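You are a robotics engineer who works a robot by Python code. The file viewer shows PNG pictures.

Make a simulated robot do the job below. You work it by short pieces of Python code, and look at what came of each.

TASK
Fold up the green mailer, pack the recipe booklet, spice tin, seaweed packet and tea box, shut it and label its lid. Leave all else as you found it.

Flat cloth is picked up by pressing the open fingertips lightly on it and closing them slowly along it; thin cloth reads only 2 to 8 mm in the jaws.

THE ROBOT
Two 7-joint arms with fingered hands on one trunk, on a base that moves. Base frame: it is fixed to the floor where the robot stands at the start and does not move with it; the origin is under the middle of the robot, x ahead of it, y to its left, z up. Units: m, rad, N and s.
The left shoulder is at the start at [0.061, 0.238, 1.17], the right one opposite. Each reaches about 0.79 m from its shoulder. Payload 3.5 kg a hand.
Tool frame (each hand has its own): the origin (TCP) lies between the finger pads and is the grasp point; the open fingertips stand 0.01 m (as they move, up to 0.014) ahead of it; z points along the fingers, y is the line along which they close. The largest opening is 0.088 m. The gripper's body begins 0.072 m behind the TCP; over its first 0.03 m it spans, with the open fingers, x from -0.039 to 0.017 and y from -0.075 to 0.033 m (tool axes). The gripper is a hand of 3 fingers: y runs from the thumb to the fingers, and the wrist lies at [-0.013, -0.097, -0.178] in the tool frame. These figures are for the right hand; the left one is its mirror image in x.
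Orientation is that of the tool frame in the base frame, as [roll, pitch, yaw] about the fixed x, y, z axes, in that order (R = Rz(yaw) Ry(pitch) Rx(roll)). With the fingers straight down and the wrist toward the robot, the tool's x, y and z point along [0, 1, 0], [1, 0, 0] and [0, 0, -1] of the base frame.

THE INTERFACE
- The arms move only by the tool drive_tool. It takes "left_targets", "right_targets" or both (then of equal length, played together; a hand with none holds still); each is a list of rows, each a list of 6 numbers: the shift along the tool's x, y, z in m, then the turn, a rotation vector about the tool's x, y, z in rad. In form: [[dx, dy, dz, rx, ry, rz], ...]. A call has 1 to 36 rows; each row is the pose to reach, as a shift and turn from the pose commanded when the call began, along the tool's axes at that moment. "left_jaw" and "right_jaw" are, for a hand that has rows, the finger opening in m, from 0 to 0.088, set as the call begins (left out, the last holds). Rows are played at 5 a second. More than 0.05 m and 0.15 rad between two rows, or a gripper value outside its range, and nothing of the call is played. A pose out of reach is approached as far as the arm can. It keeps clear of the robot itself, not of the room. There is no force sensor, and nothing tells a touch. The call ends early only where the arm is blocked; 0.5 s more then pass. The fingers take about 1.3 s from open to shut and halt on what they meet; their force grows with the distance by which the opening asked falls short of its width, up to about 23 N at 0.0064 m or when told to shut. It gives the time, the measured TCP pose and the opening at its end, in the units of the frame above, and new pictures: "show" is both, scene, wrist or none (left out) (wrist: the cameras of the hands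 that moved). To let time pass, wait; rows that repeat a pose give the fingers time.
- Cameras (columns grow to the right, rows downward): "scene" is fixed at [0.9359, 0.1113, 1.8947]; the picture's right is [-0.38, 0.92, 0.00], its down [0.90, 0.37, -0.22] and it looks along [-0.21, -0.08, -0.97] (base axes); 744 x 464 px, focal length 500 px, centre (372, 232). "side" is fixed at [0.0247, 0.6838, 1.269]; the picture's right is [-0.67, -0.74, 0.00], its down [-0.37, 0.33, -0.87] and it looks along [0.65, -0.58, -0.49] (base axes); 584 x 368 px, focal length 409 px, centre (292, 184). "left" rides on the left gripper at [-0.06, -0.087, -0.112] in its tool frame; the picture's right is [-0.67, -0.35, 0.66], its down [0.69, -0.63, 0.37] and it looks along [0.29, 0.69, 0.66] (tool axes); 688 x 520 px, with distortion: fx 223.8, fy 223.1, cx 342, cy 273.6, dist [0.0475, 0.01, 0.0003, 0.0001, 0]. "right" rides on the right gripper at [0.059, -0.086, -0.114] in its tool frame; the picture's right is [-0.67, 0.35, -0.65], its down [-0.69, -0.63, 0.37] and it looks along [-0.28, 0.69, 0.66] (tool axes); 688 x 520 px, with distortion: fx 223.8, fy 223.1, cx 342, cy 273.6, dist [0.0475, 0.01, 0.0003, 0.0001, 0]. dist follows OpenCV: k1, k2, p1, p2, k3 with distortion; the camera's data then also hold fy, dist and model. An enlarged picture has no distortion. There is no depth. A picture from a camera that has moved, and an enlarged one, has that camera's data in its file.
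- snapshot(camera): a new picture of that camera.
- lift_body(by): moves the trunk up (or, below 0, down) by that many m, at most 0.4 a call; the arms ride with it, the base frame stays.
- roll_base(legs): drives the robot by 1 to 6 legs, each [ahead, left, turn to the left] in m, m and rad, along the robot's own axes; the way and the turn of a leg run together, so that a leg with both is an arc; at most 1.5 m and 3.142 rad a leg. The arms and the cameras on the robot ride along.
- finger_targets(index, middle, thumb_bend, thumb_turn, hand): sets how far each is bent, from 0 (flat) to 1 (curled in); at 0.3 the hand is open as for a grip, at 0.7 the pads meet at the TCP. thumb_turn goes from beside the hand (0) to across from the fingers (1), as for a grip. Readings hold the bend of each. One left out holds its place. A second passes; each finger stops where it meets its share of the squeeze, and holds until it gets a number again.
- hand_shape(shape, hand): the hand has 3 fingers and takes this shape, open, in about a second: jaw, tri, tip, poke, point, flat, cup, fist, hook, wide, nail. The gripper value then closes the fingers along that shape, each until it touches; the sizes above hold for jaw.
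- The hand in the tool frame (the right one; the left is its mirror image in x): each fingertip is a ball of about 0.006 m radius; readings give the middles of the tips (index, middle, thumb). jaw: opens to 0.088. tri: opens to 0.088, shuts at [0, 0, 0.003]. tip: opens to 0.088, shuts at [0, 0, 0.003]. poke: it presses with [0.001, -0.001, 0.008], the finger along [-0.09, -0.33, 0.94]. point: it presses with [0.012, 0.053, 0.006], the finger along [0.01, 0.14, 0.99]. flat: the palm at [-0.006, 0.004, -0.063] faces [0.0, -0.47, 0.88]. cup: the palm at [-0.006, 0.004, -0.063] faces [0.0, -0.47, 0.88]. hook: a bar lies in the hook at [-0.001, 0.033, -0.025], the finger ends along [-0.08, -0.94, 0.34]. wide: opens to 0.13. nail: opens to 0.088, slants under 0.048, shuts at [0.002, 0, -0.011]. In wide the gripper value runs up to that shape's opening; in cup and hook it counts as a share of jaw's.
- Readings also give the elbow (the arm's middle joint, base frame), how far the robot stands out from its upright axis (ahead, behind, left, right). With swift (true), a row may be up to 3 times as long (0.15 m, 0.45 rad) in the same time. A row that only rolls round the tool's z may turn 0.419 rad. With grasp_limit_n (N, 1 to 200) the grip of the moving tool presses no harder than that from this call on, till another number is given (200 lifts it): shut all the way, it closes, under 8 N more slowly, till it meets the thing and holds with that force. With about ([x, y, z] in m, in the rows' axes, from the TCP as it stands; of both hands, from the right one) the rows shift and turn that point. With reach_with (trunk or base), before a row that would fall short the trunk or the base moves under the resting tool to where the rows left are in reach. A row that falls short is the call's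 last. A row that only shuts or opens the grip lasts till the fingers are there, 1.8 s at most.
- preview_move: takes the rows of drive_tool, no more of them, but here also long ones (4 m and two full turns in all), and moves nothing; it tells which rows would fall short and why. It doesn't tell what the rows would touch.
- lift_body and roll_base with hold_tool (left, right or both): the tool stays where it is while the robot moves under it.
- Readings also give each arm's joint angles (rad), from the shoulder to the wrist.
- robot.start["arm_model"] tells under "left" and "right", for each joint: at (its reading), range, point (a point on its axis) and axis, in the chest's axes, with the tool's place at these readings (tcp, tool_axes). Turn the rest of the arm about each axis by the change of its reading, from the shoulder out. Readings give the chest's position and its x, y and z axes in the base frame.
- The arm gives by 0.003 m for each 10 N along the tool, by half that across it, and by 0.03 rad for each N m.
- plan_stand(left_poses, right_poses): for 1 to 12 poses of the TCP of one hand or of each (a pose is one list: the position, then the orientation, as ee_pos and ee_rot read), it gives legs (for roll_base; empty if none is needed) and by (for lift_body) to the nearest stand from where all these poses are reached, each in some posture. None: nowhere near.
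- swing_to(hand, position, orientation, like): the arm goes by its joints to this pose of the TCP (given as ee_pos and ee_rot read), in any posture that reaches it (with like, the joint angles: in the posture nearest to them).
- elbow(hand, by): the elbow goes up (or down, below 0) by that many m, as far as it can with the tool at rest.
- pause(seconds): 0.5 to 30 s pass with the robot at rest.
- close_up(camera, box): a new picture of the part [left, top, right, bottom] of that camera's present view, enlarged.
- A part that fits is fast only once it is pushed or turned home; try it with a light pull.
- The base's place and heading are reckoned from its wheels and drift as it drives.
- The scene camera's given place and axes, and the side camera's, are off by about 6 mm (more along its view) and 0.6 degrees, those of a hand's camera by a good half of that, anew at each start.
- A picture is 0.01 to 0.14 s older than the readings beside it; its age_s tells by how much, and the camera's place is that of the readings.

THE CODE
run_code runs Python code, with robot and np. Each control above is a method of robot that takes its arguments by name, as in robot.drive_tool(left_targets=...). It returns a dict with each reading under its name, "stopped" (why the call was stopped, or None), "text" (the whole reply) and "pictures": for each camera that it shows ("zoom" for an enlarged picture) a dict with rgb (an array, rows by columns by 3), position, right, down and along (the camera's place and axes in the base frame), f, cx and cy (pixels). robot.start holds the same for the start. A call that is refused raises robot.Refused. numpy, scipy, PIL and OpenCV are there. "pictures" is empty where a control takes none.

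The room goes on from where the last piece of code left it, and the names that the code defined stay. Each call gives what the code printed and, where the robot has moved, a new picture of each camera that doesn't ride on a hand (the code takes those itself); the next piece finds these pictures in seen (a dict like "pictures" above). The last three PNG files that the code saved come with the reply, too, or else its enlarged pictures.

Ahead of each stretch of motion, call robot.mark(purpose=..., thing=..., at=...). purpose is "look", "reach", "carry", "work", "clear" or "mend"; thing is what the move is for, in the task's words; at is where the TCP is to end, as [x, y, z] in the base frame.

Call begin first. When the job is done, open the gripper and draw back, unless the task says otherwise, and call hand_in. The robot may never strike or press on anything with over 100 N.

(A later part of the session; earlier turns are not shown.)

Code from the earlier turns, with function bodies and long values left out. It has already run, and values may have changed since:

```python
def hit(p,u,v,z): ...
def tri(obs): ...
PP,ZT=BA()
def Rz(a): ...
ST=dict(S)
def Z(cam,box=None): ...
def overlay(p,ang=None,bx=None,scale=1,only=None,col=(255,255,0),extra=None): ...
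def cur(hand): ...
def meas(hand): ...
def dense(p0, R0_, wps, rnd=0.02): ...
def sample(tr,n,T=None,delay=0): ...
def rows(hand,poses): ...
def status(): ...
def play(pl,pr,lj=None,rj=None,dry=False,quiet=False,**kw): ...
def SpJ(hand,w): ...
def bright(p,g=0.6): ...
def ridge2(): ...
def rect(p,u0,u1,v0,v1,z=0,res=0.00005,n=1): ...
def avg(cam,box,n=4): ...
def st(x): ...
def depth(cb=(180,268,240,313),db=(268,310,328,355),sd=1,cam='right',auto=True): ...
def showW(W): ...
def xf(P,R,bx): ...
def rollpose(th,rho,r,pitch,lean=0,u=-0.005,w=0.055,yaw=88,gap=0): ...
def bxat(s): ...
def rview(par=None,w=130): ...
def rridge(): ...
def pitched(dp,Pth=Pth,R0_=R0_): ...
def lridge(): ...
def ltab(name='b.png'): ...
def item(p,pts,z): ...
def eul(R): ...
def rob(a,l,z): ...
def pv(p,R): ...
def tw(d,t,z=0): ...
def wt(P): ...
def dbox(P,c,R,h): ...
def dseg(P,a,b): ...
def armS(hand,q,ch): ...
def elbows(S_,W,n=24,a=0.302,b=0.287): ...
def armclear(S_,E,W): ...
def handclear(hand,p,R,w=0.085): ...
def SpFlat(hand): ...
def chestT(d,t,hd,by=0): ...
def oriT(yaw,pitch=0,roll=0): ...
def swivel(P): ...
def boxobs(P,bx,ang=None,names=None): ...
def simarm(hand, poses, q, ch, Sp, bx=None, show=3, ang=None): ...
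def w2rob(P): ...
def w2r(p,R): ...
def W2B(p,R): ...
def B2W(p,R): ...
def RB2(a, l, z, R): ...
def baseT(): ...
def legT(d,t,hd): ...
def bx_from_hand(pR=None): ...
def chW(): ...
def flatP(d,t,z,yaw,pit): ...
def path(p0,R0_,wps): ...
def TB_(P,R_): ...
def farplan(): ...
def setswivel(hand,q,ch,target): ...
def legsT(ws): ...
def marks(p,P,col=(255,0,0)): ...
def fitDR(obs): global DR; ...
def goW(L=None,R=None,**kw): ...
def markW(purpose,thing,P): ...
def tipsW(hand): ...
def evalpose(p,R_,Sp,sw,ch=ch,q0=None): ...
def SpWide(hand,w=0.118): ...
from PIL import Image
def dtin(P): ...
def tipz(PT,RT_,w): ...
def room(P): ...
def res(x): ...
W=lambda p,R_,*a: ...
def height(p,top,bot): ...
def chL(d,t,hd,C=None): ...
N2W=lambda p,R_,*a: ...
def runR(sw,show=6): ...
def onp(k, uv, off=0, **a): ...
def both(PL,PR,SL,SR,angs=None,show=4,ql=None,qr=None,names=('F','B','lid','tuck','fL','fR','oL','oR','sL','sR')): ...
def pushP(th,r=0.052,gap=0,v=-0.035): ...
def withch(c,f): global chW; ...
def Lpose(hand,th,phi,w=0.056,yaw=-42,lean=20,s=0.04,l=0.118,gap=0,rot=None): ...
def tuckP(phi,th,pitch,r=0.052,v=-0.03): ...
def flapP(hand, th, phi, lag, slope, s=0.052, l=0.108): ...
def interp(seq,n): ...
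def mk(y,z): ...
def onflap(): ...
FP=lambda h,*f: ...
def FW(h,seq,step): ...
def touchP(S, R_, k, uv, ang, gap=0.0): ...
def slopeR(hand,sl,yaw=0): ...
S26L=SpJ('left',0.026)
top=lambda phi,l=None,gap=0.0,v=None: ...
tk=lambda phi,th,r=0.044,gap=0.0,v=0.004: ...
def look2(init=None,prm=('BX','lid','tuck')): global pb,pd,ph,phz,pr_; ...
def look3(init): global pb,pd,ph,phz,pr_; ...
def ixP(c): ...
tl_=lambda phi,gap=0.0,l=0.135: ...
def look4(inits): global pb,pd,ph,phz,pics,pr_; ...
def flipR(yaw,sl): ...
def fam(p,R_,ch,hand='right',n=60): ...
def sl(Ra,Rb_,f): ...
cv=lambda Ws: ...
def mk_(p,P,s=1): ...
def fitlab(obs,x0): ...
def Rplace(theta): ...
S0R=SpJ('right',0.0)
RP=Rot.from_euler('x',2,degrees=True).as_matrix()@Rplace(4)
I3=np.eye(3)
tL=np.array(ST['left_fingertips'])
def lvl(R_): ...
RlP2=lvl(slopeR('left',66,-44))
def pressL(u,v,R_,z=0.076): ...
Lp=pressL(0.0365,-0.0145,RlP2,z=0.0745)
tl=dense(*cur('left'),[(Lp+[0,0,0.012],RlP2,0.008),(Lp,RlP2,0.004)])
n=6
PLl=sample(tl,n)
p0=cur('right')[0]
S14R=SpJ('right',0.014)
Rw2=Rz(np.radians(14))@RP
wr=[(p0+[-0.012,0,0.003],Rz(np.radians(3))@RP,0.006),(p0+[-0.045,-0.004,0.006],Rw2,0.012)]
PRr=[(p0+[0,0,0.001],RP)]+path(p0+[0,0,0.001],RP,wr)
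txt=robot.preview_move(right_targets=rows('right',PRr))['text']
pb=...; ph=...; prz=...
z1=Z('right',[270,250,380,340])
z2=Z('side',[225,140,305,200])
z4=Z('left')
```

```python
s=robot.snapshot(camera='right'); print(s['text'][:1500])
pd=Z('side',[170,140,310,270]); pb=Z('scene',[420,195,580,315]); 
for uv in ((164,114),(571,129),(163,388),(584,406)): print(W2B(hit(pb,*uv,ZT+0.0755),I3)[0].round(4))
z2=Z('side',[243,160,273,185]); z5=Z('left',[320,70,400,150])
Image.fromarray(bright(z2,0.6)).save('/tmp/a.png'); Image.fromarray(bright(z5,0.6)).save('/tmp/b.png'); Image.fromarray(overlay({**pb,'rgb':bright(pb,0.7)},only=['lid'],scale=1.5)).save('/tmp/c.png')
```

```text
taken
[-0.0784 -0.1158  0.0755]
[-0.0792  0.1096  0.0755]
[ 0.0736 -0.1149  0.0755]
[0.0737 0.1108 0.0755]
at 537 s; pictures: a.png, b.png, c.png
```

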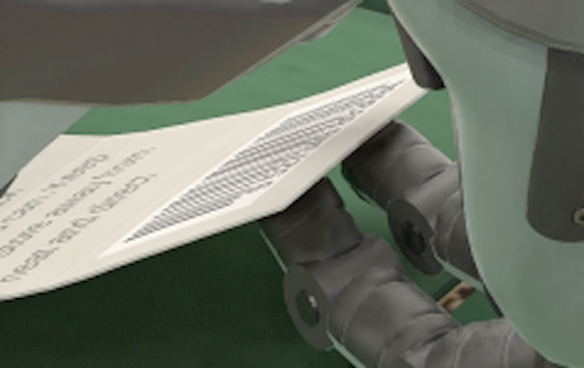

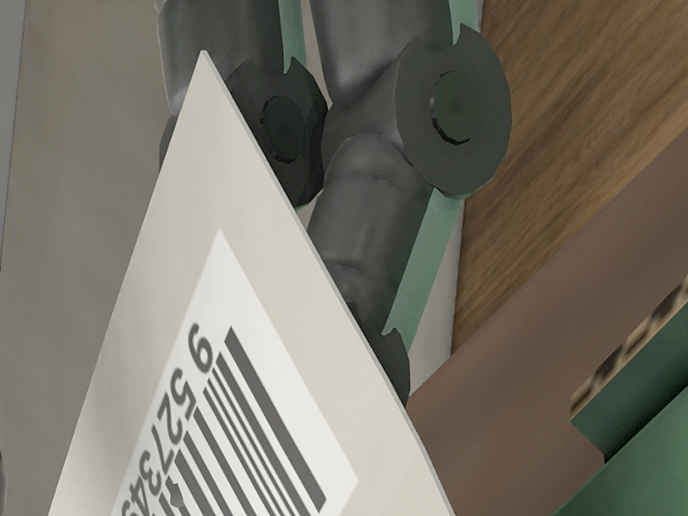

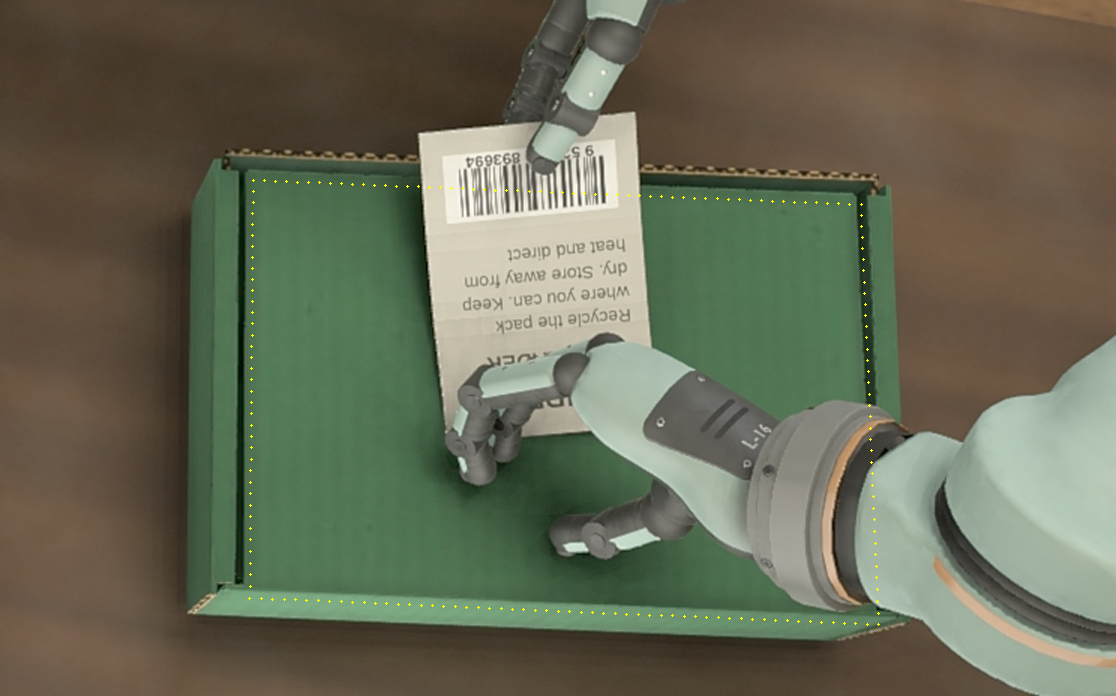

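```python
pl0=cur('left')[0]; p0,Rc0=cur('right')
markW('mend','label: pinch it again',B2W(p0,Rc0)[0])
PLl=sample(dense(pl0,RlP2,[(pl0+[0.003,0,0.036],RlP2,0.012)]),4); PRr=[(p0+[0,0,-0.002*f],Rc0) for f in (0.25,0.5,0.75,1)]
r=play(PLl,PRr,rj=0.0,grasp_limit_n=8)
prz=Z('right',[180,230,440,470]); pb=Z('scene',[420,195,580,315]); ph=Z('left',[240,100,520,400])
Image.fromarray(bright(prz,0.8)).save('/tmp/a.png'); Image.fromarray(bright(pb,0.8)).save('/tmp/b.png'); Image.fromarray(bright(ph,0.8)).save('/tmp/c.png')
```

```text
4 rows; clock 538.7
left tcp [ 0.0407 -0.0171  0.1221] err mm [ 0.3 -2.6  2.1] rad [-0.    -0.004 -0.002] open 0.0256 bend [0.58, 0.58, 0.59, 1.0] 
    tips [[0.0244, -0.0286, 0.1185], [0.0336, -0.0378, 0.1241], [0.0556, -0.0045, 0.1178]] 
    q [0.829, 0.41, -0.634, 1.33, 1.939, -1.567, -1.23] elb [-0.133  0.303  0.264]
right tcp [-0.0825 -0.0201  0.1152] err mm [ 0.5 -0.3  2.2] rad [-0.004  0.     0.004] open 0.0004 bend [0.7, 0.68, 0.7, 1.0] 
    tips [[-0.0842, -0.0252, 0.1106], [-0.079, -0.0131, 0.1042], [-0.0792, -0.0212, 0.1184]] 
    q [1.121, 0.188, -1.529, 1.824, 1.496, -2.471, -0.124] elb [-0.177 -0.221  0.3  ]
at 539 s; pictures: scene, side, a.png, b.png, c.png
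```

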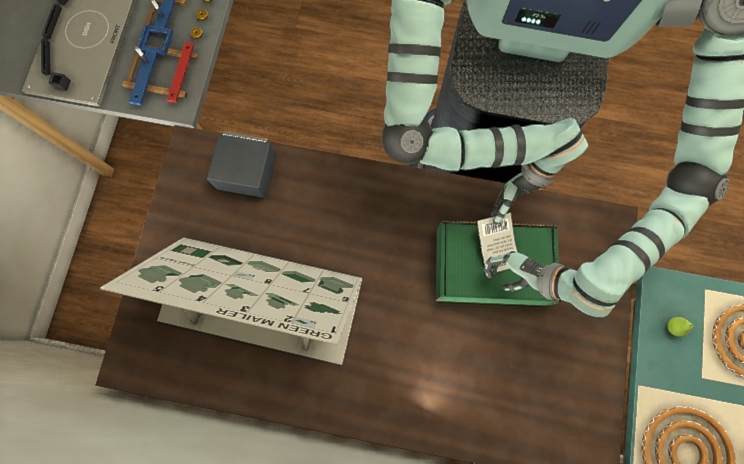

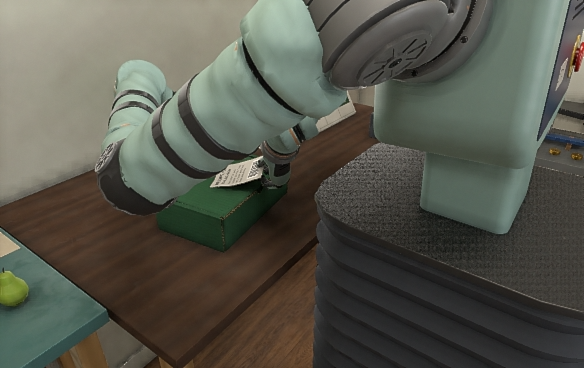

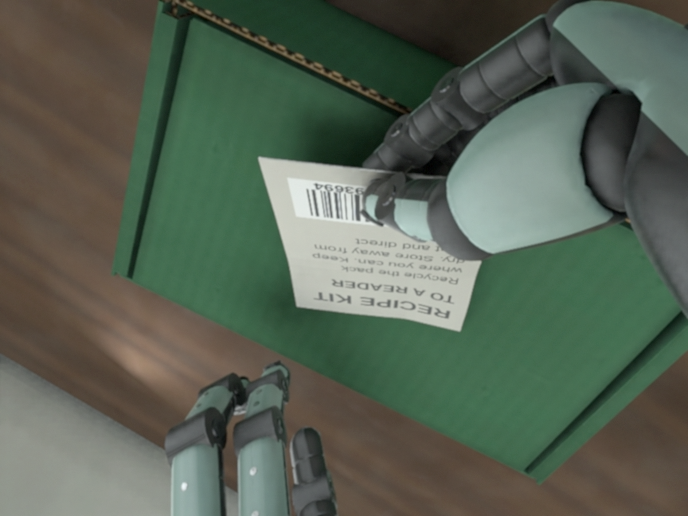

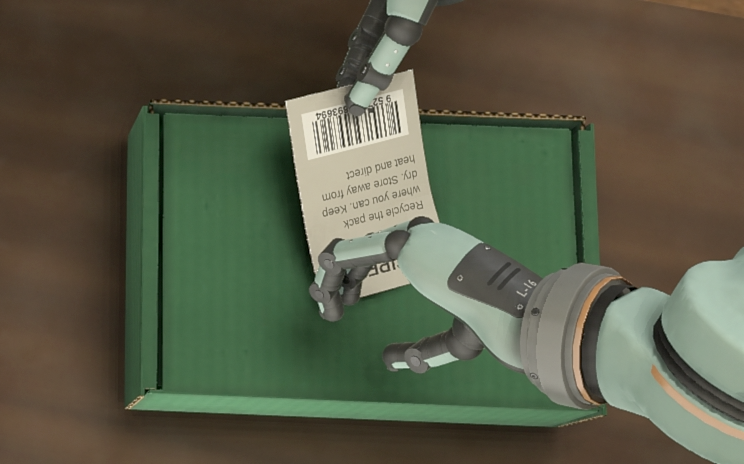

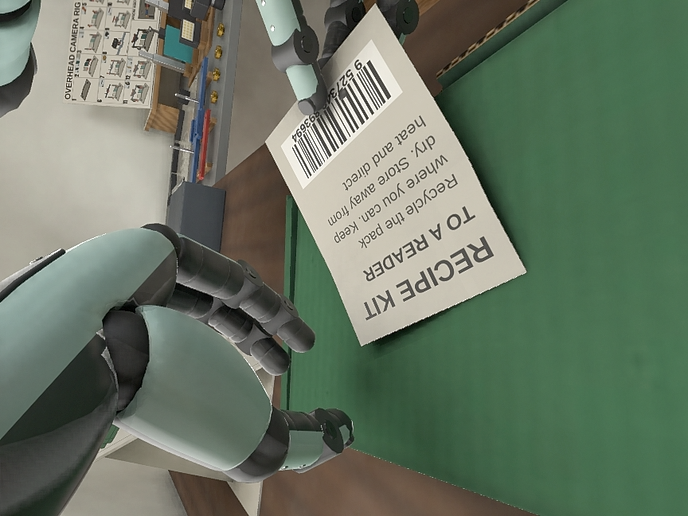

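```python
LB={}
for k,o in {'fR':[(prz,296,306),(ph,361,346)],'fL':[(prz,461,331),(ph,527,272)],'nR':[(prz,258,156),(pb,286,100),(ph,265,143)],'nL':[(pb,413,69),(ph,376,6)]}.items():
    X,e=tri(o); LB[k]=W2B(X,I3)[0]; print(k,LB[k].round(4),np.round(e,4))
for a,b in (('fL','fR'),('nL','nR')):
    d=LB[a]-LB[b]; print('yaw',np.degrees(np.arctan2(-d[0],d[1])).round(1),'roll',np.degrees(np.arcsin(d[2]/np.linalg.norm(d))).round(1),np.linalg.norm(d).round(4))
d=(LB['fL']+LB['fR']-LB['nL']-LB['nR'])/2; print('long yaw',np.degrees(np.arctan2(d[1],d[0])).round(1),'pitch',np.degrees(np.arcsin(-d[2]/np.linalg.norm(d))).round(1),np.linalg.norm(d).round(4))
```

```text
fR [ 0.0276 -0.0339  0.0812] [0.0018 0.0018]
fL [0.0041 0.0392 0.072 ] [0.0017 0.0017]
nR [-0.0768 -0.0597  0.1227] [0.0025 0.0022 0.0027]
nL [-0.0987  0.0122  0.1119] [0.0013 0.0013]
yaw 17.8 roll -6.8 0.0773
yaw 17.0 roll -8.2 0.0759
long yaw 14.3 pitch 20.9 0.1144
at 539 s; pictures: none, as the robot has not moved
```

```python
pm,Rm=meas('right'); LT={k:Rm.T@(v-pm) for k,v in LB.items()}
wv=(LT['fL']-LT['fR']+LT['nL']-LT['nR']); wv/=np.linalg.norm(wv); fc=(LT['fL']+LT['fR'])/2; nc=(LT['nL']+LT['nR'])/2
RP2=Rplace(0); print((RP2@fc).round(4),(RP2@nc).round(4),'low',((S0R[:,:3]@RP2.T)[:,2]-S0R[:,3]).min().round(4),'wrist',(RP2@[-0.013,-0.097,-0.178]).round(3))
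Ppre2=np.array([0.054-(RP2@fc)[0],-0.0165-(RP2@fc)[1],0.124]); print(Ppre2)
p0,Rc0=cur('right')
PRr=path(p0,Rc0,[(p0+[0.012,0,0.011],sl(Rc0,RP2,0.3),0.012,0.008),(Ppre2,RP2,0.012)]); print(len(PRr))
both(None,PRr,S26L,S0R,show=2)
txt=robot.preview_move(right_targets=rows('right',PRr))['text']; print(txt[:60])
if txt.startswith('every row'):
    markW('mend','label: bring it back to the middle of the lid',B2W(*PRr[-1])[0]); r=play(None,PRr)
    prz=Z('right',[180,230,440,470]); pb=Z('scene',[420,195,580,315]); ph=Z('left',[240,150,520,450])
    Image.fromarray(bright(prz,0.8)).save('/tmp/a.png'); Image.fromarray(bright(pb,0.8)).save('/tmp/b.png'); Image.fromarray(bright(ph,0.8)).save('/tmp/c.png')
```

```text
[ 0.1007 -0.0026 -0.0394] [-0.0061 -0.0022  0.0018] low -0.0253 wrist [-0.083  0.096  0.159]
[-0.0467 -0.0139  0.124 ]
10
0  | l e0.000 sw-46 mg0.81 [ 0.8  0.4 -0.6  1.3  1.9 -1.6 -1.2] | r e0.000 sw72 mg0.41 [ 1.1  0.2 -1.5  1.8  1.5 -2.5 -0.1]
2  | l e0.000 sw-46 mg0.81 [ 0.8  0.4 -0.6  1.3  1.9 -1.6 -1.2] | r e0.000 sw72 mg0.41 [ 1.1  0.2 -1.5  1.8  1.5 -2.5 -0.1]
4  | l e0.000 sw-46 mg0.81 [ 0.8  0.4 -0.6  1.3  1.9 -1.6 -1.2] | r e0.000 sw72 mg0.43 [ 1.1  0.2 -1.4  1.7  1.5 -2.4 -0.1]
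6  | l e0.000 sw-46 mg0.81 [ 0.8  0.4 -0.6  1.3  1.9 -1.6 -1.2] | r e0.000 sw71 mg0.45 [ 1.1  0.2 -1.4  1.7  1.5 -2.4 -0.1]
8  | l e0.000 sw-46 mg0.81 [ 0.8  0.4 -0.6  1.3  1.9 -1.6 -1.2] | r e0.000 sw70 mg0.47 [ 1.1  0.1 -1.4  1.6  1.5 -2.4 -0.1]
9  | l e0.000 sw-46 mg0.81 [ 0.8  0.4 -0.6  1.3  1.9 -1.6 -1.2] | r e0.000 sw70 mg0.48 [ 1.1  0.1 -1.4  1.6  1.5 -2.4 -0.1]
{'r:F': (0.0215, 0, 25), 'r:lid': (0.0234, 0, 25), 'r:tuck': (0.0239, 0, 25)}
every row is in reach
right fingertips at the last pose, as 
10 rows; clock 541.2
left tcp [ 0.0406 -0.0171  0.1219] err mm [ 0.2 -2.6  1.9] rad [-0.001 -0.003 -0.003] open 0.0256 bend [0.58, 0.58, 0.59, 1.0] 
    tips [[0.0243, -0.0285, 0.1183], [0.0334, -0.0377, 0.1239], [0.0555, -0.0045, 0.1176]] 
    q [0.829, 0.408, -0.634, 1.33, 1.939, -1.566, -1.23] elb [-0.13   0.302  0.26 ]
right tcp [-0.0465 -0.0139  0.125 ] err mm [ 0.1 -0.   1. ] rad [ 0.003 -0.001  0.005] open 0.0001 bend [0.7, 0.68, 0.7, 1.0] 
    tips [[-0.0489, -0.0187, 0.1206], [-0.0411, -0.0068, 0.1149], [-0.0437, -0.0163, 0.1279]] 
    q [1.159, 0.143, -1.379, 1.621, 1.559, -2.386, -0.056] elb [-0.169 -0.204  0.311]
at 541 s; pictures: scene, side, a.png, b.png, c.png
```

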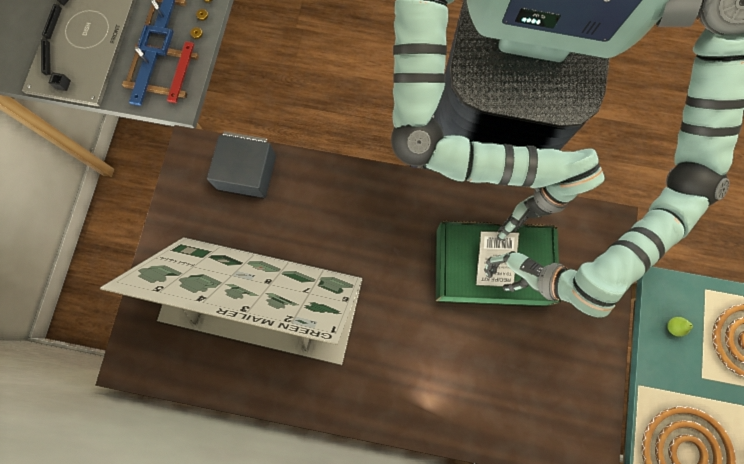

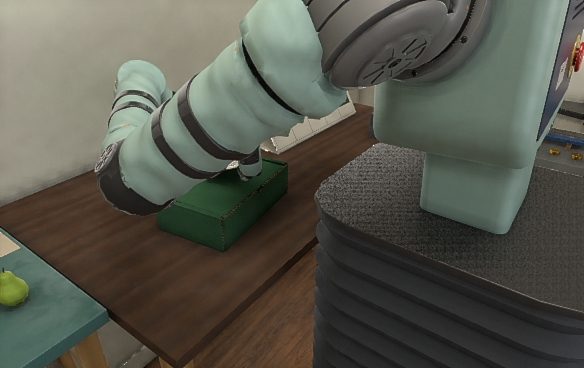

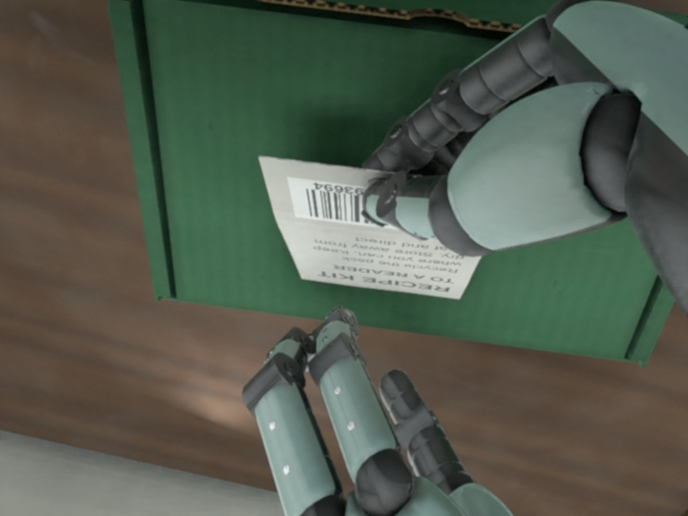

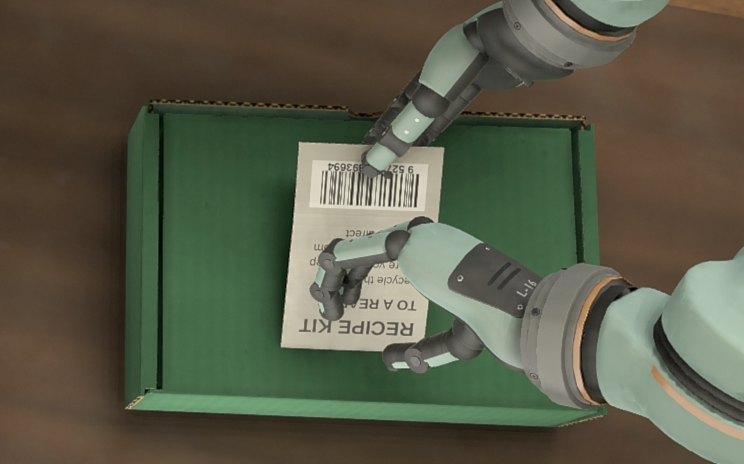

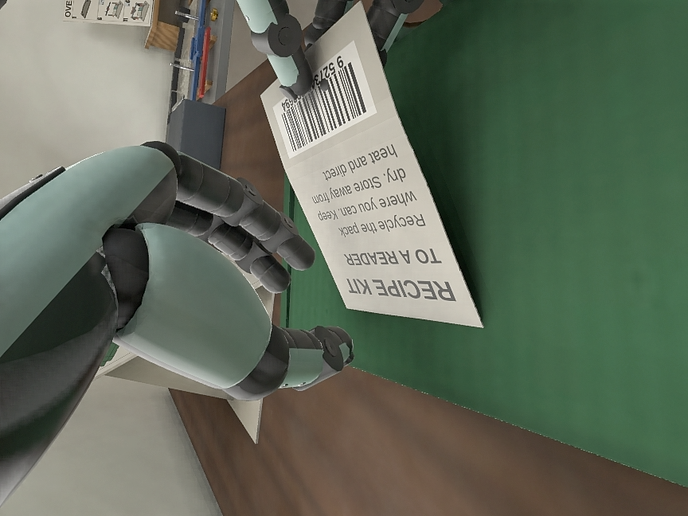

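```python
LB={}
for k,o in {'fR':[(prz,302,279),(ph,347,309),(pb,281,347)],'fL':[(prz,460,299),(ph,483,327)],'nR':[(prz,258,155),(pb,299,142),(ph,260,95)],'nL':[(pb,443,147),(ph,361,1)]}.items():
    X,e=tri(o); LB[k]=W2B(X,I3)[0]; print(k,LB[k].round(4),np.round(e,4))
for uv in ((281,347),(381,351)): print('far edge by scene',W2B(hit(pb,*uv,ZT+0.0765),I3)[0].round(4))
for uv in ((164,114),(571,129),(163,388),(584,406)): print(W2B(hit(pb,*uv,ZT+0.0755),I3)[0].round(4))
for w in (0,0.014,0.02,0.03,0.04):
    S=SpJ('right',w); print(w,((S[:,:3]@RP2.T)[:,2]-S[:,3]).min().round(4))
```

```text
fR [ 0.0491 -0.0524  0.0755] [0.002  0.0022 0.001 ]
fL [0.0489 0.0228 0.0737] [0.0019 0.0019]
nR [-0.0534 -0.053   0.1274] [0.0022 0.0013 0.0022]
nL [-0.0527  0.0233  0.1275] [0.0009 0.0009]
far edge by scene [ 0.0489 -0.0516  0.0765]
far edge by scene [0.0488 0.0023 0.0765]
[-0.0784 -0.1158  0.0755]
[-0.0792  0.1096  0.0755]
[ 0.0736 -0.1149  0.0755]
[0.0737 0.1108 0.0755]
0 -0.0253
0.014 -0.0279
0.02 -0.029
0.03 -0.0308
0.04 -0.0338
at 541 s; pictures: none, as the robot has not moved
```

```python
p0,Rc0=cur('right'); pl0=cur('left')[0]
Lp=pressL(0.0345,-0.013,RlP2,z=0.070)
markW('work','label: press its far end onto the lid',B2W(Lp,RlP2)[0])
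zr=[0.119,0.114,0.110,0.108,0.108,0.108,0.108,0.108,0.108,0.108]; ur=[0,0,0,0.001,0.002,0.003,0.003,0.003,0.003,0.003]
zl=[0.116,0.110,0.103,0.096,0.090,0.086,0.0825,Lp[2],Lp[2],Lp[2]]
PRr=[(np.array([p0[0]+u,p0[1],z]),RP2) for u,z in zip(ur,zr)]
PLl=[(np.r_[pl0[:2]+(Lp[:2]-pl0[:2])*min(1,(i+1)/3),z],RlP2) for i,z in enumerate(zl)]
print(Lp)
r=play(PLl,PRr,lj=0.013)
prz=Z('right',[180,230,440,470]); pb=Z('scene',[420,195,580,315]); ph=Z('left',[240,150,520,450])
Image.fromarray(bright(prz,0.8)).save('/tmp/a.png'); Image.fromarray(bright(pb,0.8)).save('/tmp/b.png'); Image.fromarray(bright(ph,0.8)).save('/tmp/c.png')
```

```text
[ 0.0354 -0.013   0.0796]
10 rows; clock 543.7
left tcp [ 0.0361 -0.0137  0.0852] err mm [ 0.7 -0.7  5.7] rad [-0.005 -0.001 -0.001] open 0.012 bend [0.64, 0.64, 0.64, 1.0] 
    tips [[0.0251, -0.0206, 0.0807], [0.0348, -0.0302, 0.0874], [0.0466, -0.0063, 0.0831]] 
    q [0.778, 0.375, -0.635, 1.267, 1.901, -1.529, -1.33] elb [-0.144  0.301  0.25 ]
right tcp [-0.0423 -0.0158  0.11  ] err mm [ 1.3 -1.9  2. ] rad [ 0.002 -0.002  0.003] open 0.0007 bend [0.71, 0.68, 0.7, 1.0] 
    tips [[-0.0443, -0.0201, 0.1049], [-0.0368, -0.0087, 0.0999], [-0.0388, -0.0168, 0.1127]] 
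    q [1.127, 0.131, -1.384, 1.571, 1.477, -2.321, -0.127] elb [-0.177 -0.201  0.299]
at 544 s; pictures: scene, side, a.png, b.png, c.png
```

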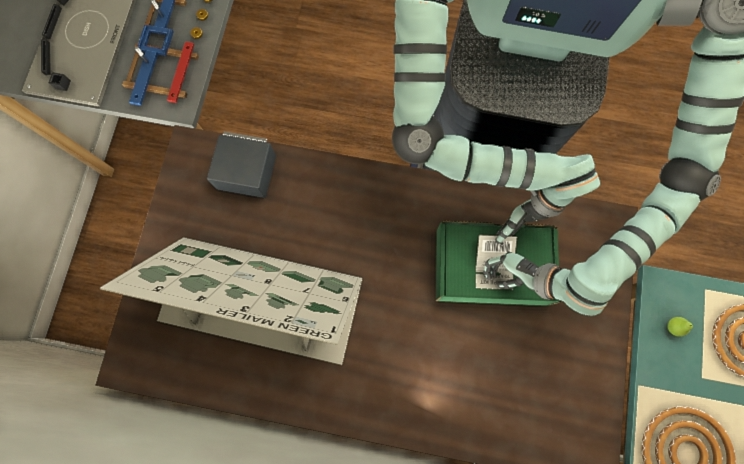

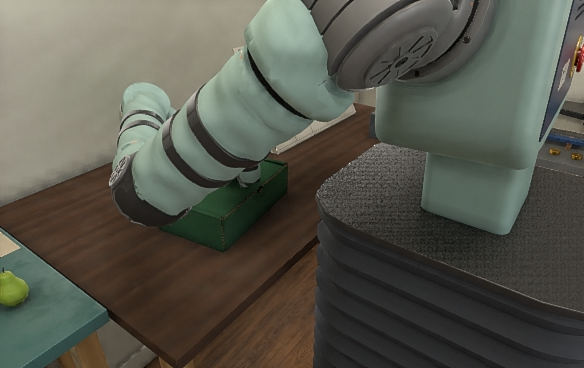

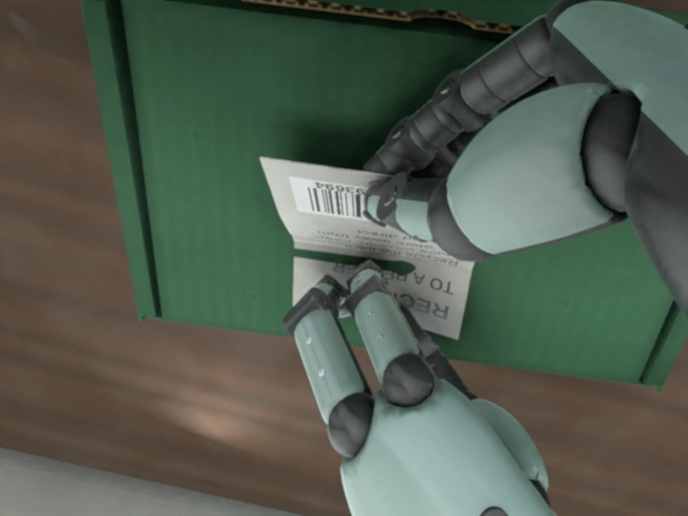

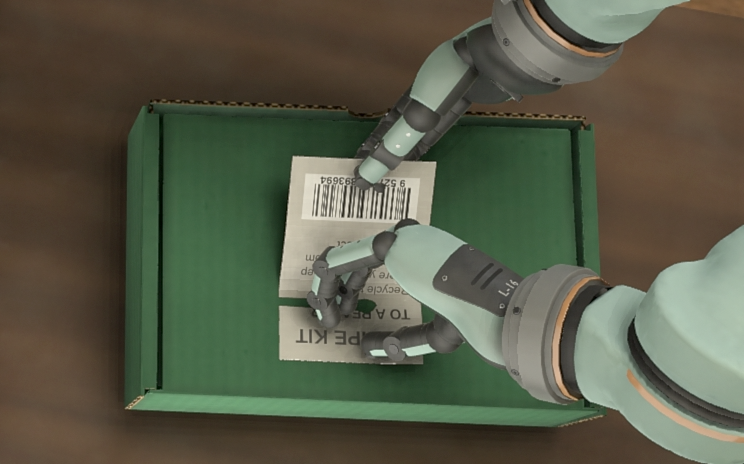

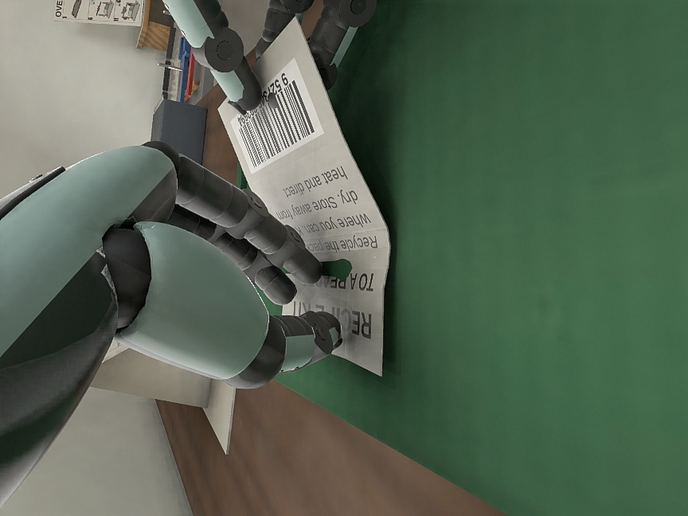

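```python
z1=Z('left',[330,255,440,380]); z2=Z('scene',[470,245,520,280]); z3=Z('right',[280,325,370,395])
Image.fromarray(bright(z1,0.8)).save('/tmp/a.png'); Image.fromarray(bright(z2,0.8)).save('/tmp/b.png'); Image.fromarray(bright(z3,0.8)).save('/tmp/c.png')
for k,o in {'fL':[(prz,458,339),(ph,382,375),(pb,423,364)],'nR':[(prz,260,156),(pb,292,156),(ph,218,110)],'nL':[(pb,436,162),(ph,296,16)],'k1R':[(prz,279,211),(pb,286,222)]}.items():
    X,e=tri(o); print(k,W2B(X,I3)[0].round(4),np.round(e,4))
```

```text
fL [0.0557 0.0227 0.0805] [0.0016 0.0015 0.001 ]
nR [-0.0485 -0.0532  0.113 ] [0.0017 0.0007 0.0019]
nL [-0.0478  0.0234  0.1141] [0.0006 0.0006]
k1R [-0.0163 -0.0525  0.0955] [0.0002 0.0002]
at 544 s; pictures: a.png, b.png, c.png
```

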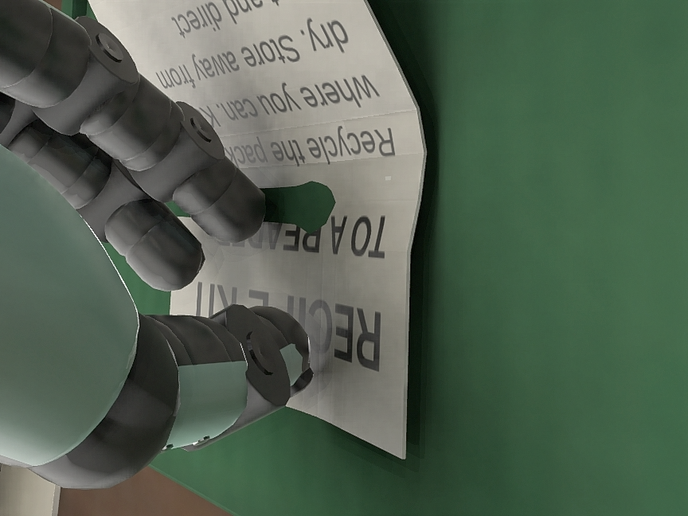

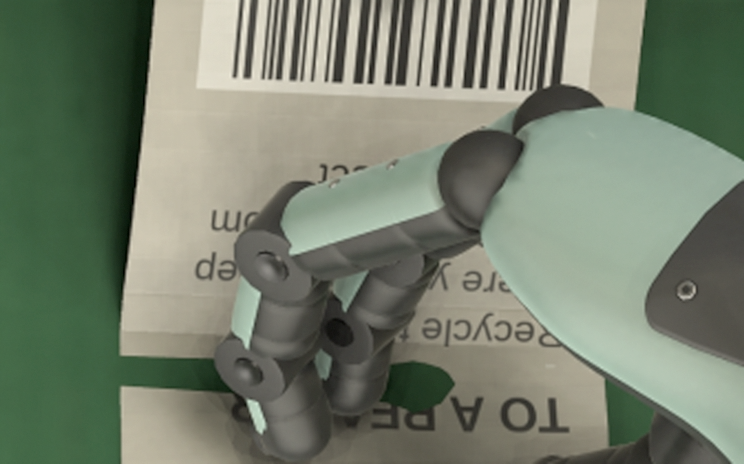

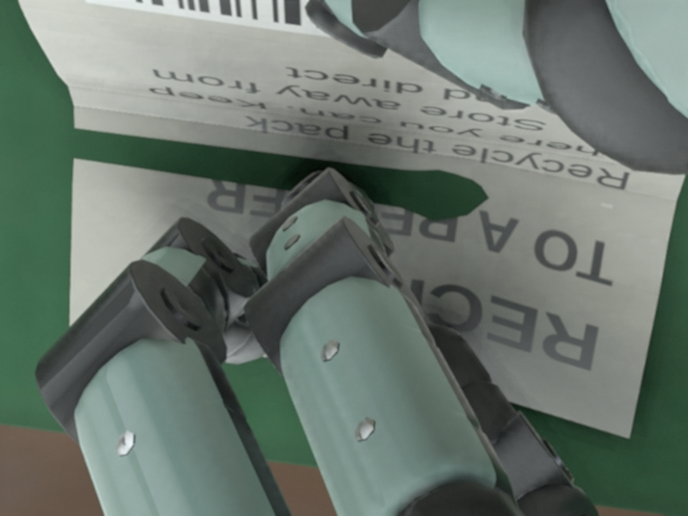

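```python
p0,Rc0=cur('right')
markW('clear','label: let go of its end',B2W(p0+[-0.012,0,0.001],Rc0)[0])
r=play(None,[(p0,Rc0)],rj=0.028,quiet=True); print(ST['clock'],ST['right_opening'],tipsW('right'))
prz=Z('right',[180,230,440,470]); pb=Z('scene',[420,195,580,315]); ph=Z('left',[240,150,520,450])
Image.fromarray(bright(prz,0.8)).save('/tmp/a.png'); Image.fromarray(bright(pb,0.8)).save('/tmp/b.png'); Image.fromarray(bright(ph,0.8)).save('/tmp/c.png'); status()
```

```text
545.4 0.0292 [[0.1573 0.1255 0.8735]
 [0.1642 0.1391 0.8727]
 [0.1717 0.1226 0.9112]]
left tcp [ 0.0363 -0.014   0.0855] err mm [ 0.9 -1.1  6. ] rad [-0.002 -0.008 -0.   ] open 0.0133 bend [0.64, 0.64, 0.65, 1.0] 
    tips [[0.0247, -0.0213, 0.0821], [0.0349, -0.0306, 0.0877], [0.0454, -0.006, 0.0831]] 
    q [0.78, 0.375, -0.635, 1.269, 1.89, -1.524, -1.33] elb [-0.144  0.301  0.25 ]
right tcp [-0.0433 -0.0144  0.1106] err mm [ 0.4 -0.5  2.6] rad [ 0.002 -0.002  0.004] open 0.0292 bend [0.56, 0.56, 0.57, 1.0] 
    tips [[-0.0504, -0.0154, 0.0907], [-0.0416, -0.0029, 0.0899], [-0.0365, -0.0204, 0.1283]] 
    q [1.127, 0.133, -1.386, 1.574, 1.478, -2.325, -0.124] elb [-0.175 -0.202  0.298]
at 545 s; pictures: scene, side, a.png, b.png, c.png
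```

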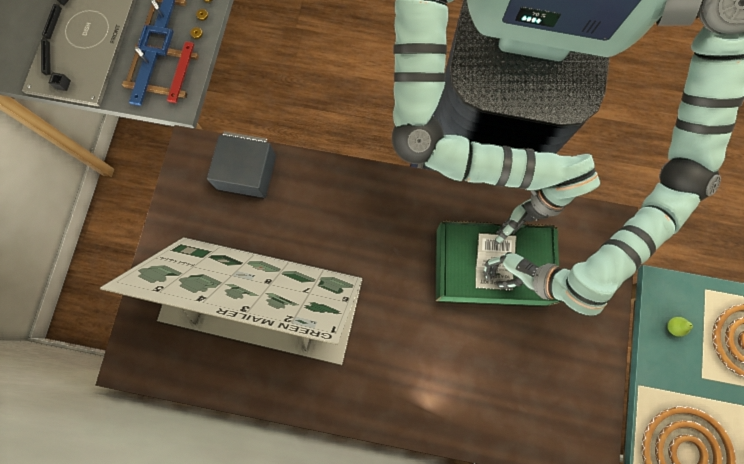

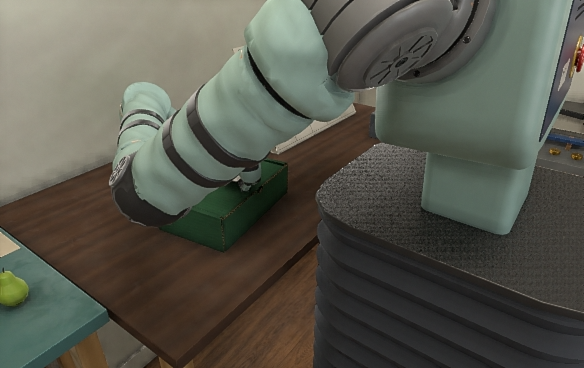

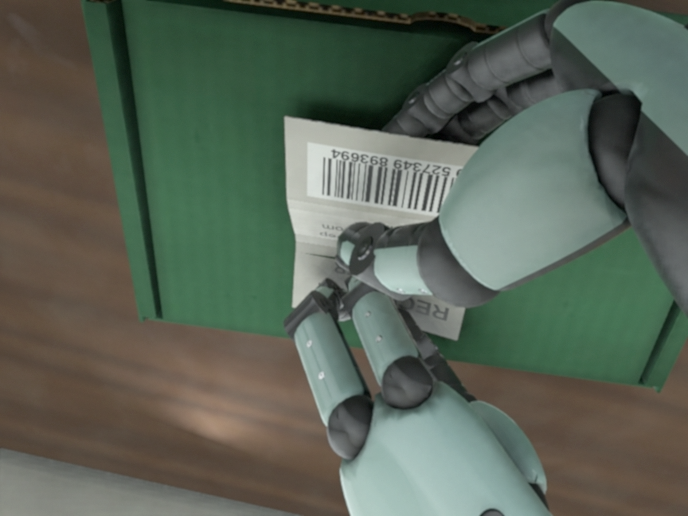

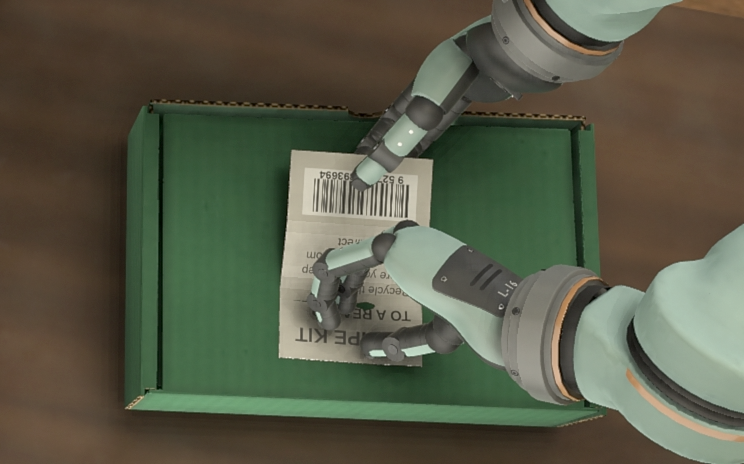

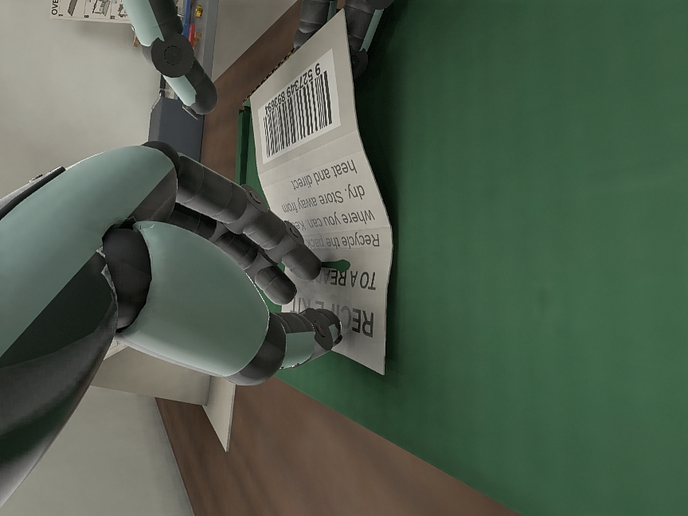

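```python
p0,Rc0=cur('right')
r=play(None,[(p0+[-0.004*i,0,0.0003*i],Rc0) for i in (1,2,3)])
prz=Z('right',[180,230,440,470]); pb=Z('scene',[420,195,580,315]); ph=Z('left',[240,150,520,450])
Image.fromarray(bright(prz,0.8)).save('/tmp/a.png'); Image.fromarray(bright(pb,0.8)).save('/tmp/b.png'); Image.fromarray(bright(ph,0.8)).save('/tmp/c.png')
```

```text
3 rows; clock 547.0
left tcp [ 0.036  -0.0143  0.0852] err mm [ 0.6 -1.3  5.7] rad [-0.    -0.011 -0.001] open 0.0145 bend [0.64, 0.64, 0.63, 1.0] 
    tips [[0.0244, -0.0215, 0.0818], [0.0346, -0.0308, 0.0874], [0.0456, -0.0057, 0.0826]] 
    q [0.78, 0.375, -0.637, 1.271, 1.888, -1.524, -1.33] elb [-0.144  0.301  0.25 ]
right tcp [-0.0564 -0.0152  0.1105] err mm [-0.8 -1.3  1.6] rad [ 0.002 -0.002  0.004] open 0.0285 bend [0.57, 0.57, 0.56, 1.0] 
    tips [[-0.0635, -0.0162, 0.0906], [-0.0545, -0.0048, 0.0903], [-0.0488, -0.021, 0.1286]] 
    q [1.127, 0.14, -1.407, 1.621, 1.515, -2.36, -0.058] elb [-0.179 -0.206  0.298]
at 547 s; pictures: scene, side, a.png, b.png, c.png
```

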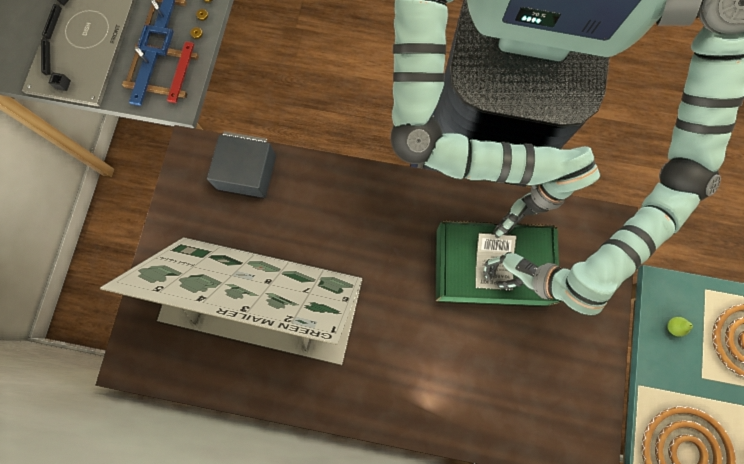

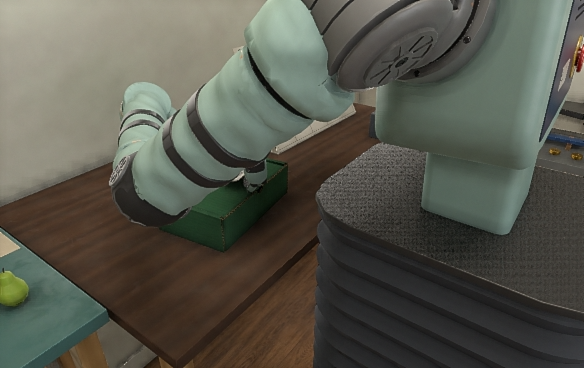

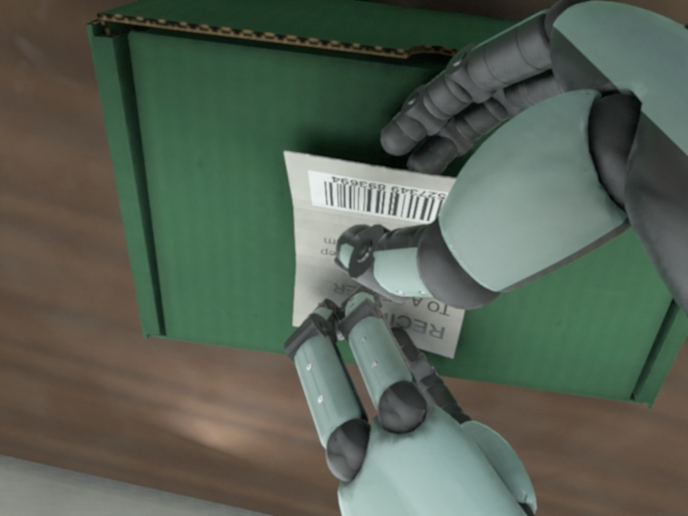

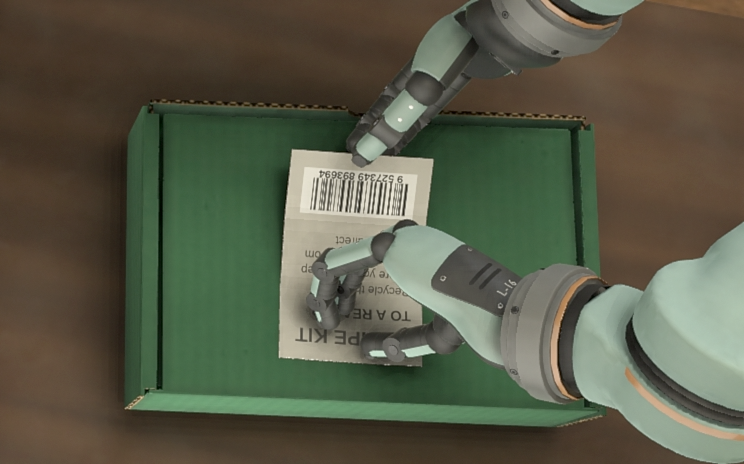

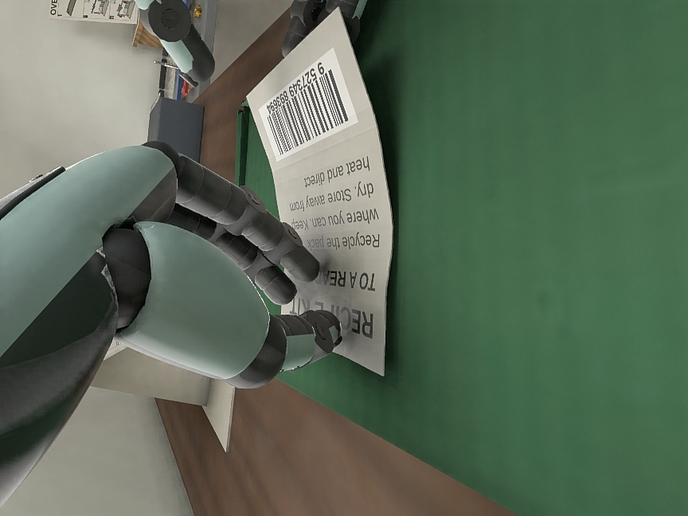

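```python
p0,Rc0=cur('right'); pl0=cur('left')[0]; ch=chW()
Rrest=Rz(np.radians(38))@Rc0
wr=[(p0+[-0.028,-0.004,0.005],Rz(np.radians(4))@Rc0,0.012,0.012),(np.array([-0.095,-0.09,0.145]),Rz(np.radians(20))@Rc0,0.03,0.04),(np.array([-0.06,-0.24,0.18]),Rrest,0.04)]
PRr=path(p0,Rc0,wr); n=len(PRr); print(n)
for slp,yw in((70,-4),(80,-4),(75,-15)):
    Rq=lvl(slopeR('left',slp,yw)); print(slp,yw,(tL@Rq.T).round(4).tolist())
RlQ=lvl(slopeR('left',78,-2))
hov=pressL(0.0,-0.015,RlQ,z=0.076+0.028)
tl=dense(pl0,RlP2,[(pl0+[0,0,0.022],RlP2,0.011,0.01),(hov,RlQ,0.02)])
PLl=sample(tl,n,T=n-4,delay=4); print(tl[0][-1])
S40L=SpJ('left',0.04); S28R=SpJ('right',0.028)
both(PLl,PRr,S40L,S28R,show=3)
print(robot.preview_move(left_targets=rows('left',PLl),right_targets=rows('right',PRr))['text'][:100])
```

```text
11
70 -4 [[-0.0052, -0.0192, -0.0035], [0.0081, -0.0204, 0.0011], [0.0034, 0.0182, -0.0035]]
80 -4 [[-0.0056, -0.0192, -0.0033], [0.0082, -0.0203, -0.0011], [0.0027, 0.0183, -0.0033]]
75 -15 [[-0.009, -0.0178, -0.0034], [0.0042, -0.0216, 0.0], [0.0065, 0.0174, -0.0034]]
14.701209240060226
0  | l e0.000 sw-44 mg0.76 [ 0.8  0.4 -0.6  1.2  1.9 -1.5 -1.4] | r e0.000 sw70 mg0.50 [ 1.1  0.2 -1.4  1.7  1.5 -2.4 -0.1]
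3  | l e0.000 sw-44 mg0.76 [ 0.8  0.4 -0.6  1.2  1.9 -1.5 -1.4] | r e0.000 sw72 mg0.46 [ 1.1  0.3 -1.4  1.9  1.5 -2.4 -0.1]
6  | l e0.000 sw-46 mg0.83 [ 0.7  0.4 -0.7  1.5  1.7 -1.4 -1. ] | r e0.000 sw76 mg0.26 [ 1.   0.7 -1.4  2.2  1.3 -2.2 -0.5]
9  | l e0.000 sw-47 mg0.85 [ 0.7  0.5 -0.7  1.7  1.4 -1.3 -0.4] | r e0.000 sw88 mg0.16 [ 0.9  1.1 -1.2  2.3  1.1 -1.6 -1.2]
10  | l e0.000 sw-47 mg0.80 [ 0.7  0.5 -0.7  1.7  1.3 -1.3 -0.2] | r e0.000 sw90 mg0.17 [ 0.9  1.2 -1.2  2.3  1.1 -1.5 -1.3]
{'l:B': (0.0168, 3, 9), 'l:lid': (-0.0056, 3, 9), 'r:F': (0.0071, 0, 24), 'r:lid': (0.0071, 0, 25), 'r:tuck': (0.0083, 0, 25)}
every row is in reach
left fingertips at the last pose, as now bent (base frame): [[0.672, 0.273, 0.
at 547 s; pictures: scene, side
```

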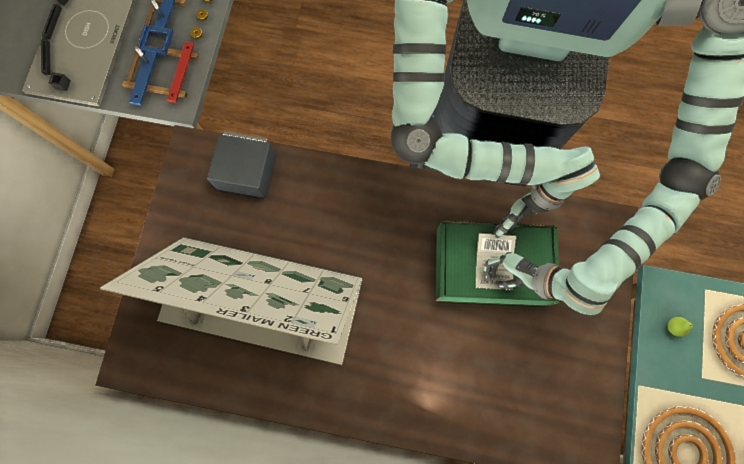

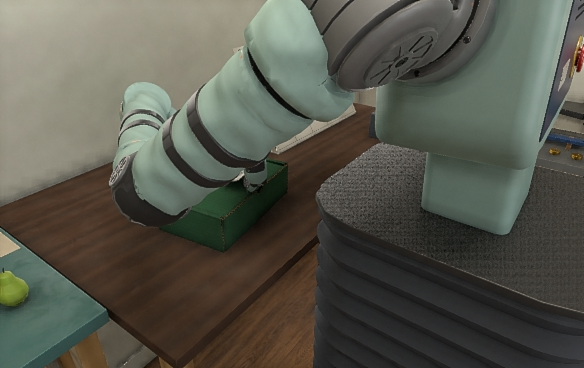

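```python
wr=[(p0+[-0.028,-0.004,0.005],Rz(np.radians(4))@Rc0,0.012,0.012),(np.array([-0.09,-0.09,0.145]),Rz(np.radians(18))@Rc0,0.03,0.04),(np.array([-0.035,-0.235,0.17]),Rz(np.radians(30))@Rc0,0.04)]
PRr=path(p0,Rc0,wr); n=len(PRr)
hov=pressL(-0.001,-0.0135,RlP2,z=0.076+0.016)
tl=dense(pl0,RlP2,[(pl0+[-0.003,0,0.022],RlP2,0.008,0.008),(hov,RlP2,0.012)])
PLl=sample(tl,n,T=n-5,delay=5); print(n,tl[0][-1])
both(PLl,PRr,S26L,S28R,show=5); simarm('right',[B2W(*x) for x in PRr],np.array(ST['right_joint angles']),ch,S28R,show=99)
txt=robot.preview_move(left_targets=rows('left',PLl),right_targets=rows('right',PRr))['text']; print(txt[:60])
if txt.startswith('every row'):
    markW('clear','label: right hand draws back',B2W(*PRr[-1])[0]); r=play(PLl,PRr)
    pb=Z('scene',[450,215,550,300]); ph=Z('left',[260,170,500,450]); pr_=Z('right')
    Image.fromarray(bright(pr_,0.8)).save('/tmp/a.png'); Image.fromarray(bright(pb,0.8)).save('/tmp/b.png'); Image.fromarray(bright(ph,0.8)).save('/tmp/c.png')
```

```text
10 5.293147024907629
0  | l e0.000 sw-44 mg0.76 [ 0.8  0.4 -0.6  1.2  1.9 -1.5 -1.4] | r e0.000 sw70 mg0.50 [ 1.1  0.2 -1.4  1.7  1.5 -2.4 -0.1]
5  | l e0.000 sw-45 mg0.77 [ 0.8  0.4 -0.6  1.3  1.9 -1.5 -1.3] | r e0.000 sw75 mg0.34 [ 1.   0.6 -1.4  2.2  1.4 -2.3 -0.4]
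9  | l e0.000 sw-46 mg0.83 [ 0.7  0.4 -0.7  1.5  1.9 -1.5 -1.2] | r e0.000 sw86 mg0.29 [ 0.9  1.1 -1.2  2.2  1.2 -1.7 -1.2]
{'l:B': (0.0216, 4, 9), 'l:lid': (-0.0054, 0, 9), 'r:F': (0.0073, 0, 24), 'r:lid': (0.0074, 0, 25), 'r:tuck': (0.0084, 0, 25)}
0 err 0.0001 tcp [0.14 0.12 0.89] elb [ 0.06 -0.08  1.08] sw 71 q [ 1.12  0.15 -1.42  1.66  1.51 -2.37 -0.05] mg 0.5
9 err 0.0 tcp [ 0.2  -0.09  0.95] elb [-0.01 -0.33  1.15] sw 87 q [ 0.93  1.06 -1.19  2.22  1.16 -1.68 -1.18] mg 0.29
{}
every row is in reach
left fingertips at the last pose, as n
10 rows; clock 550.2
left tcp [ 0.0003 -0.0167  0.1034] err mm [ 0.4 -3.2  1.9] rad [ 0.002 -0.005 -0.002] open 0.0118 bend [0.64, 0.64, 0.64, 1.0] 
    tips [[-0.0103, -0.0236, 0.0989], [-0.001, -0.0333, 0.1055], [0.0119, -0.0077, 0.0996]] 
    q [0.721, 0.433, -0.667, 1.494, 1.859, -1.51, -1.18] elb [-0.155  0.32   0.237]
right tcp [-0.0335 -0.2352  0.1722] err mm [ 1.5 -0.2  2.2] rad [ 0.002 -0.003  0.001] open 0.0285 bend [0.57, 0.57, 0.56, 1.0] 
    tips [[-0.0391, -0.2396, 0.1523], [-0.0369, -0.2253, 0.152], [-0.024, -0.2364, 0.1904]] 
    q [0.937, 1.066, -1.183, 2.25, 1.171, -1.709, -1.154] elb [-0.284 -0.446  0.37 ]
at 550 s; pictures: scene, side, a.png, b.png, c.png
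```

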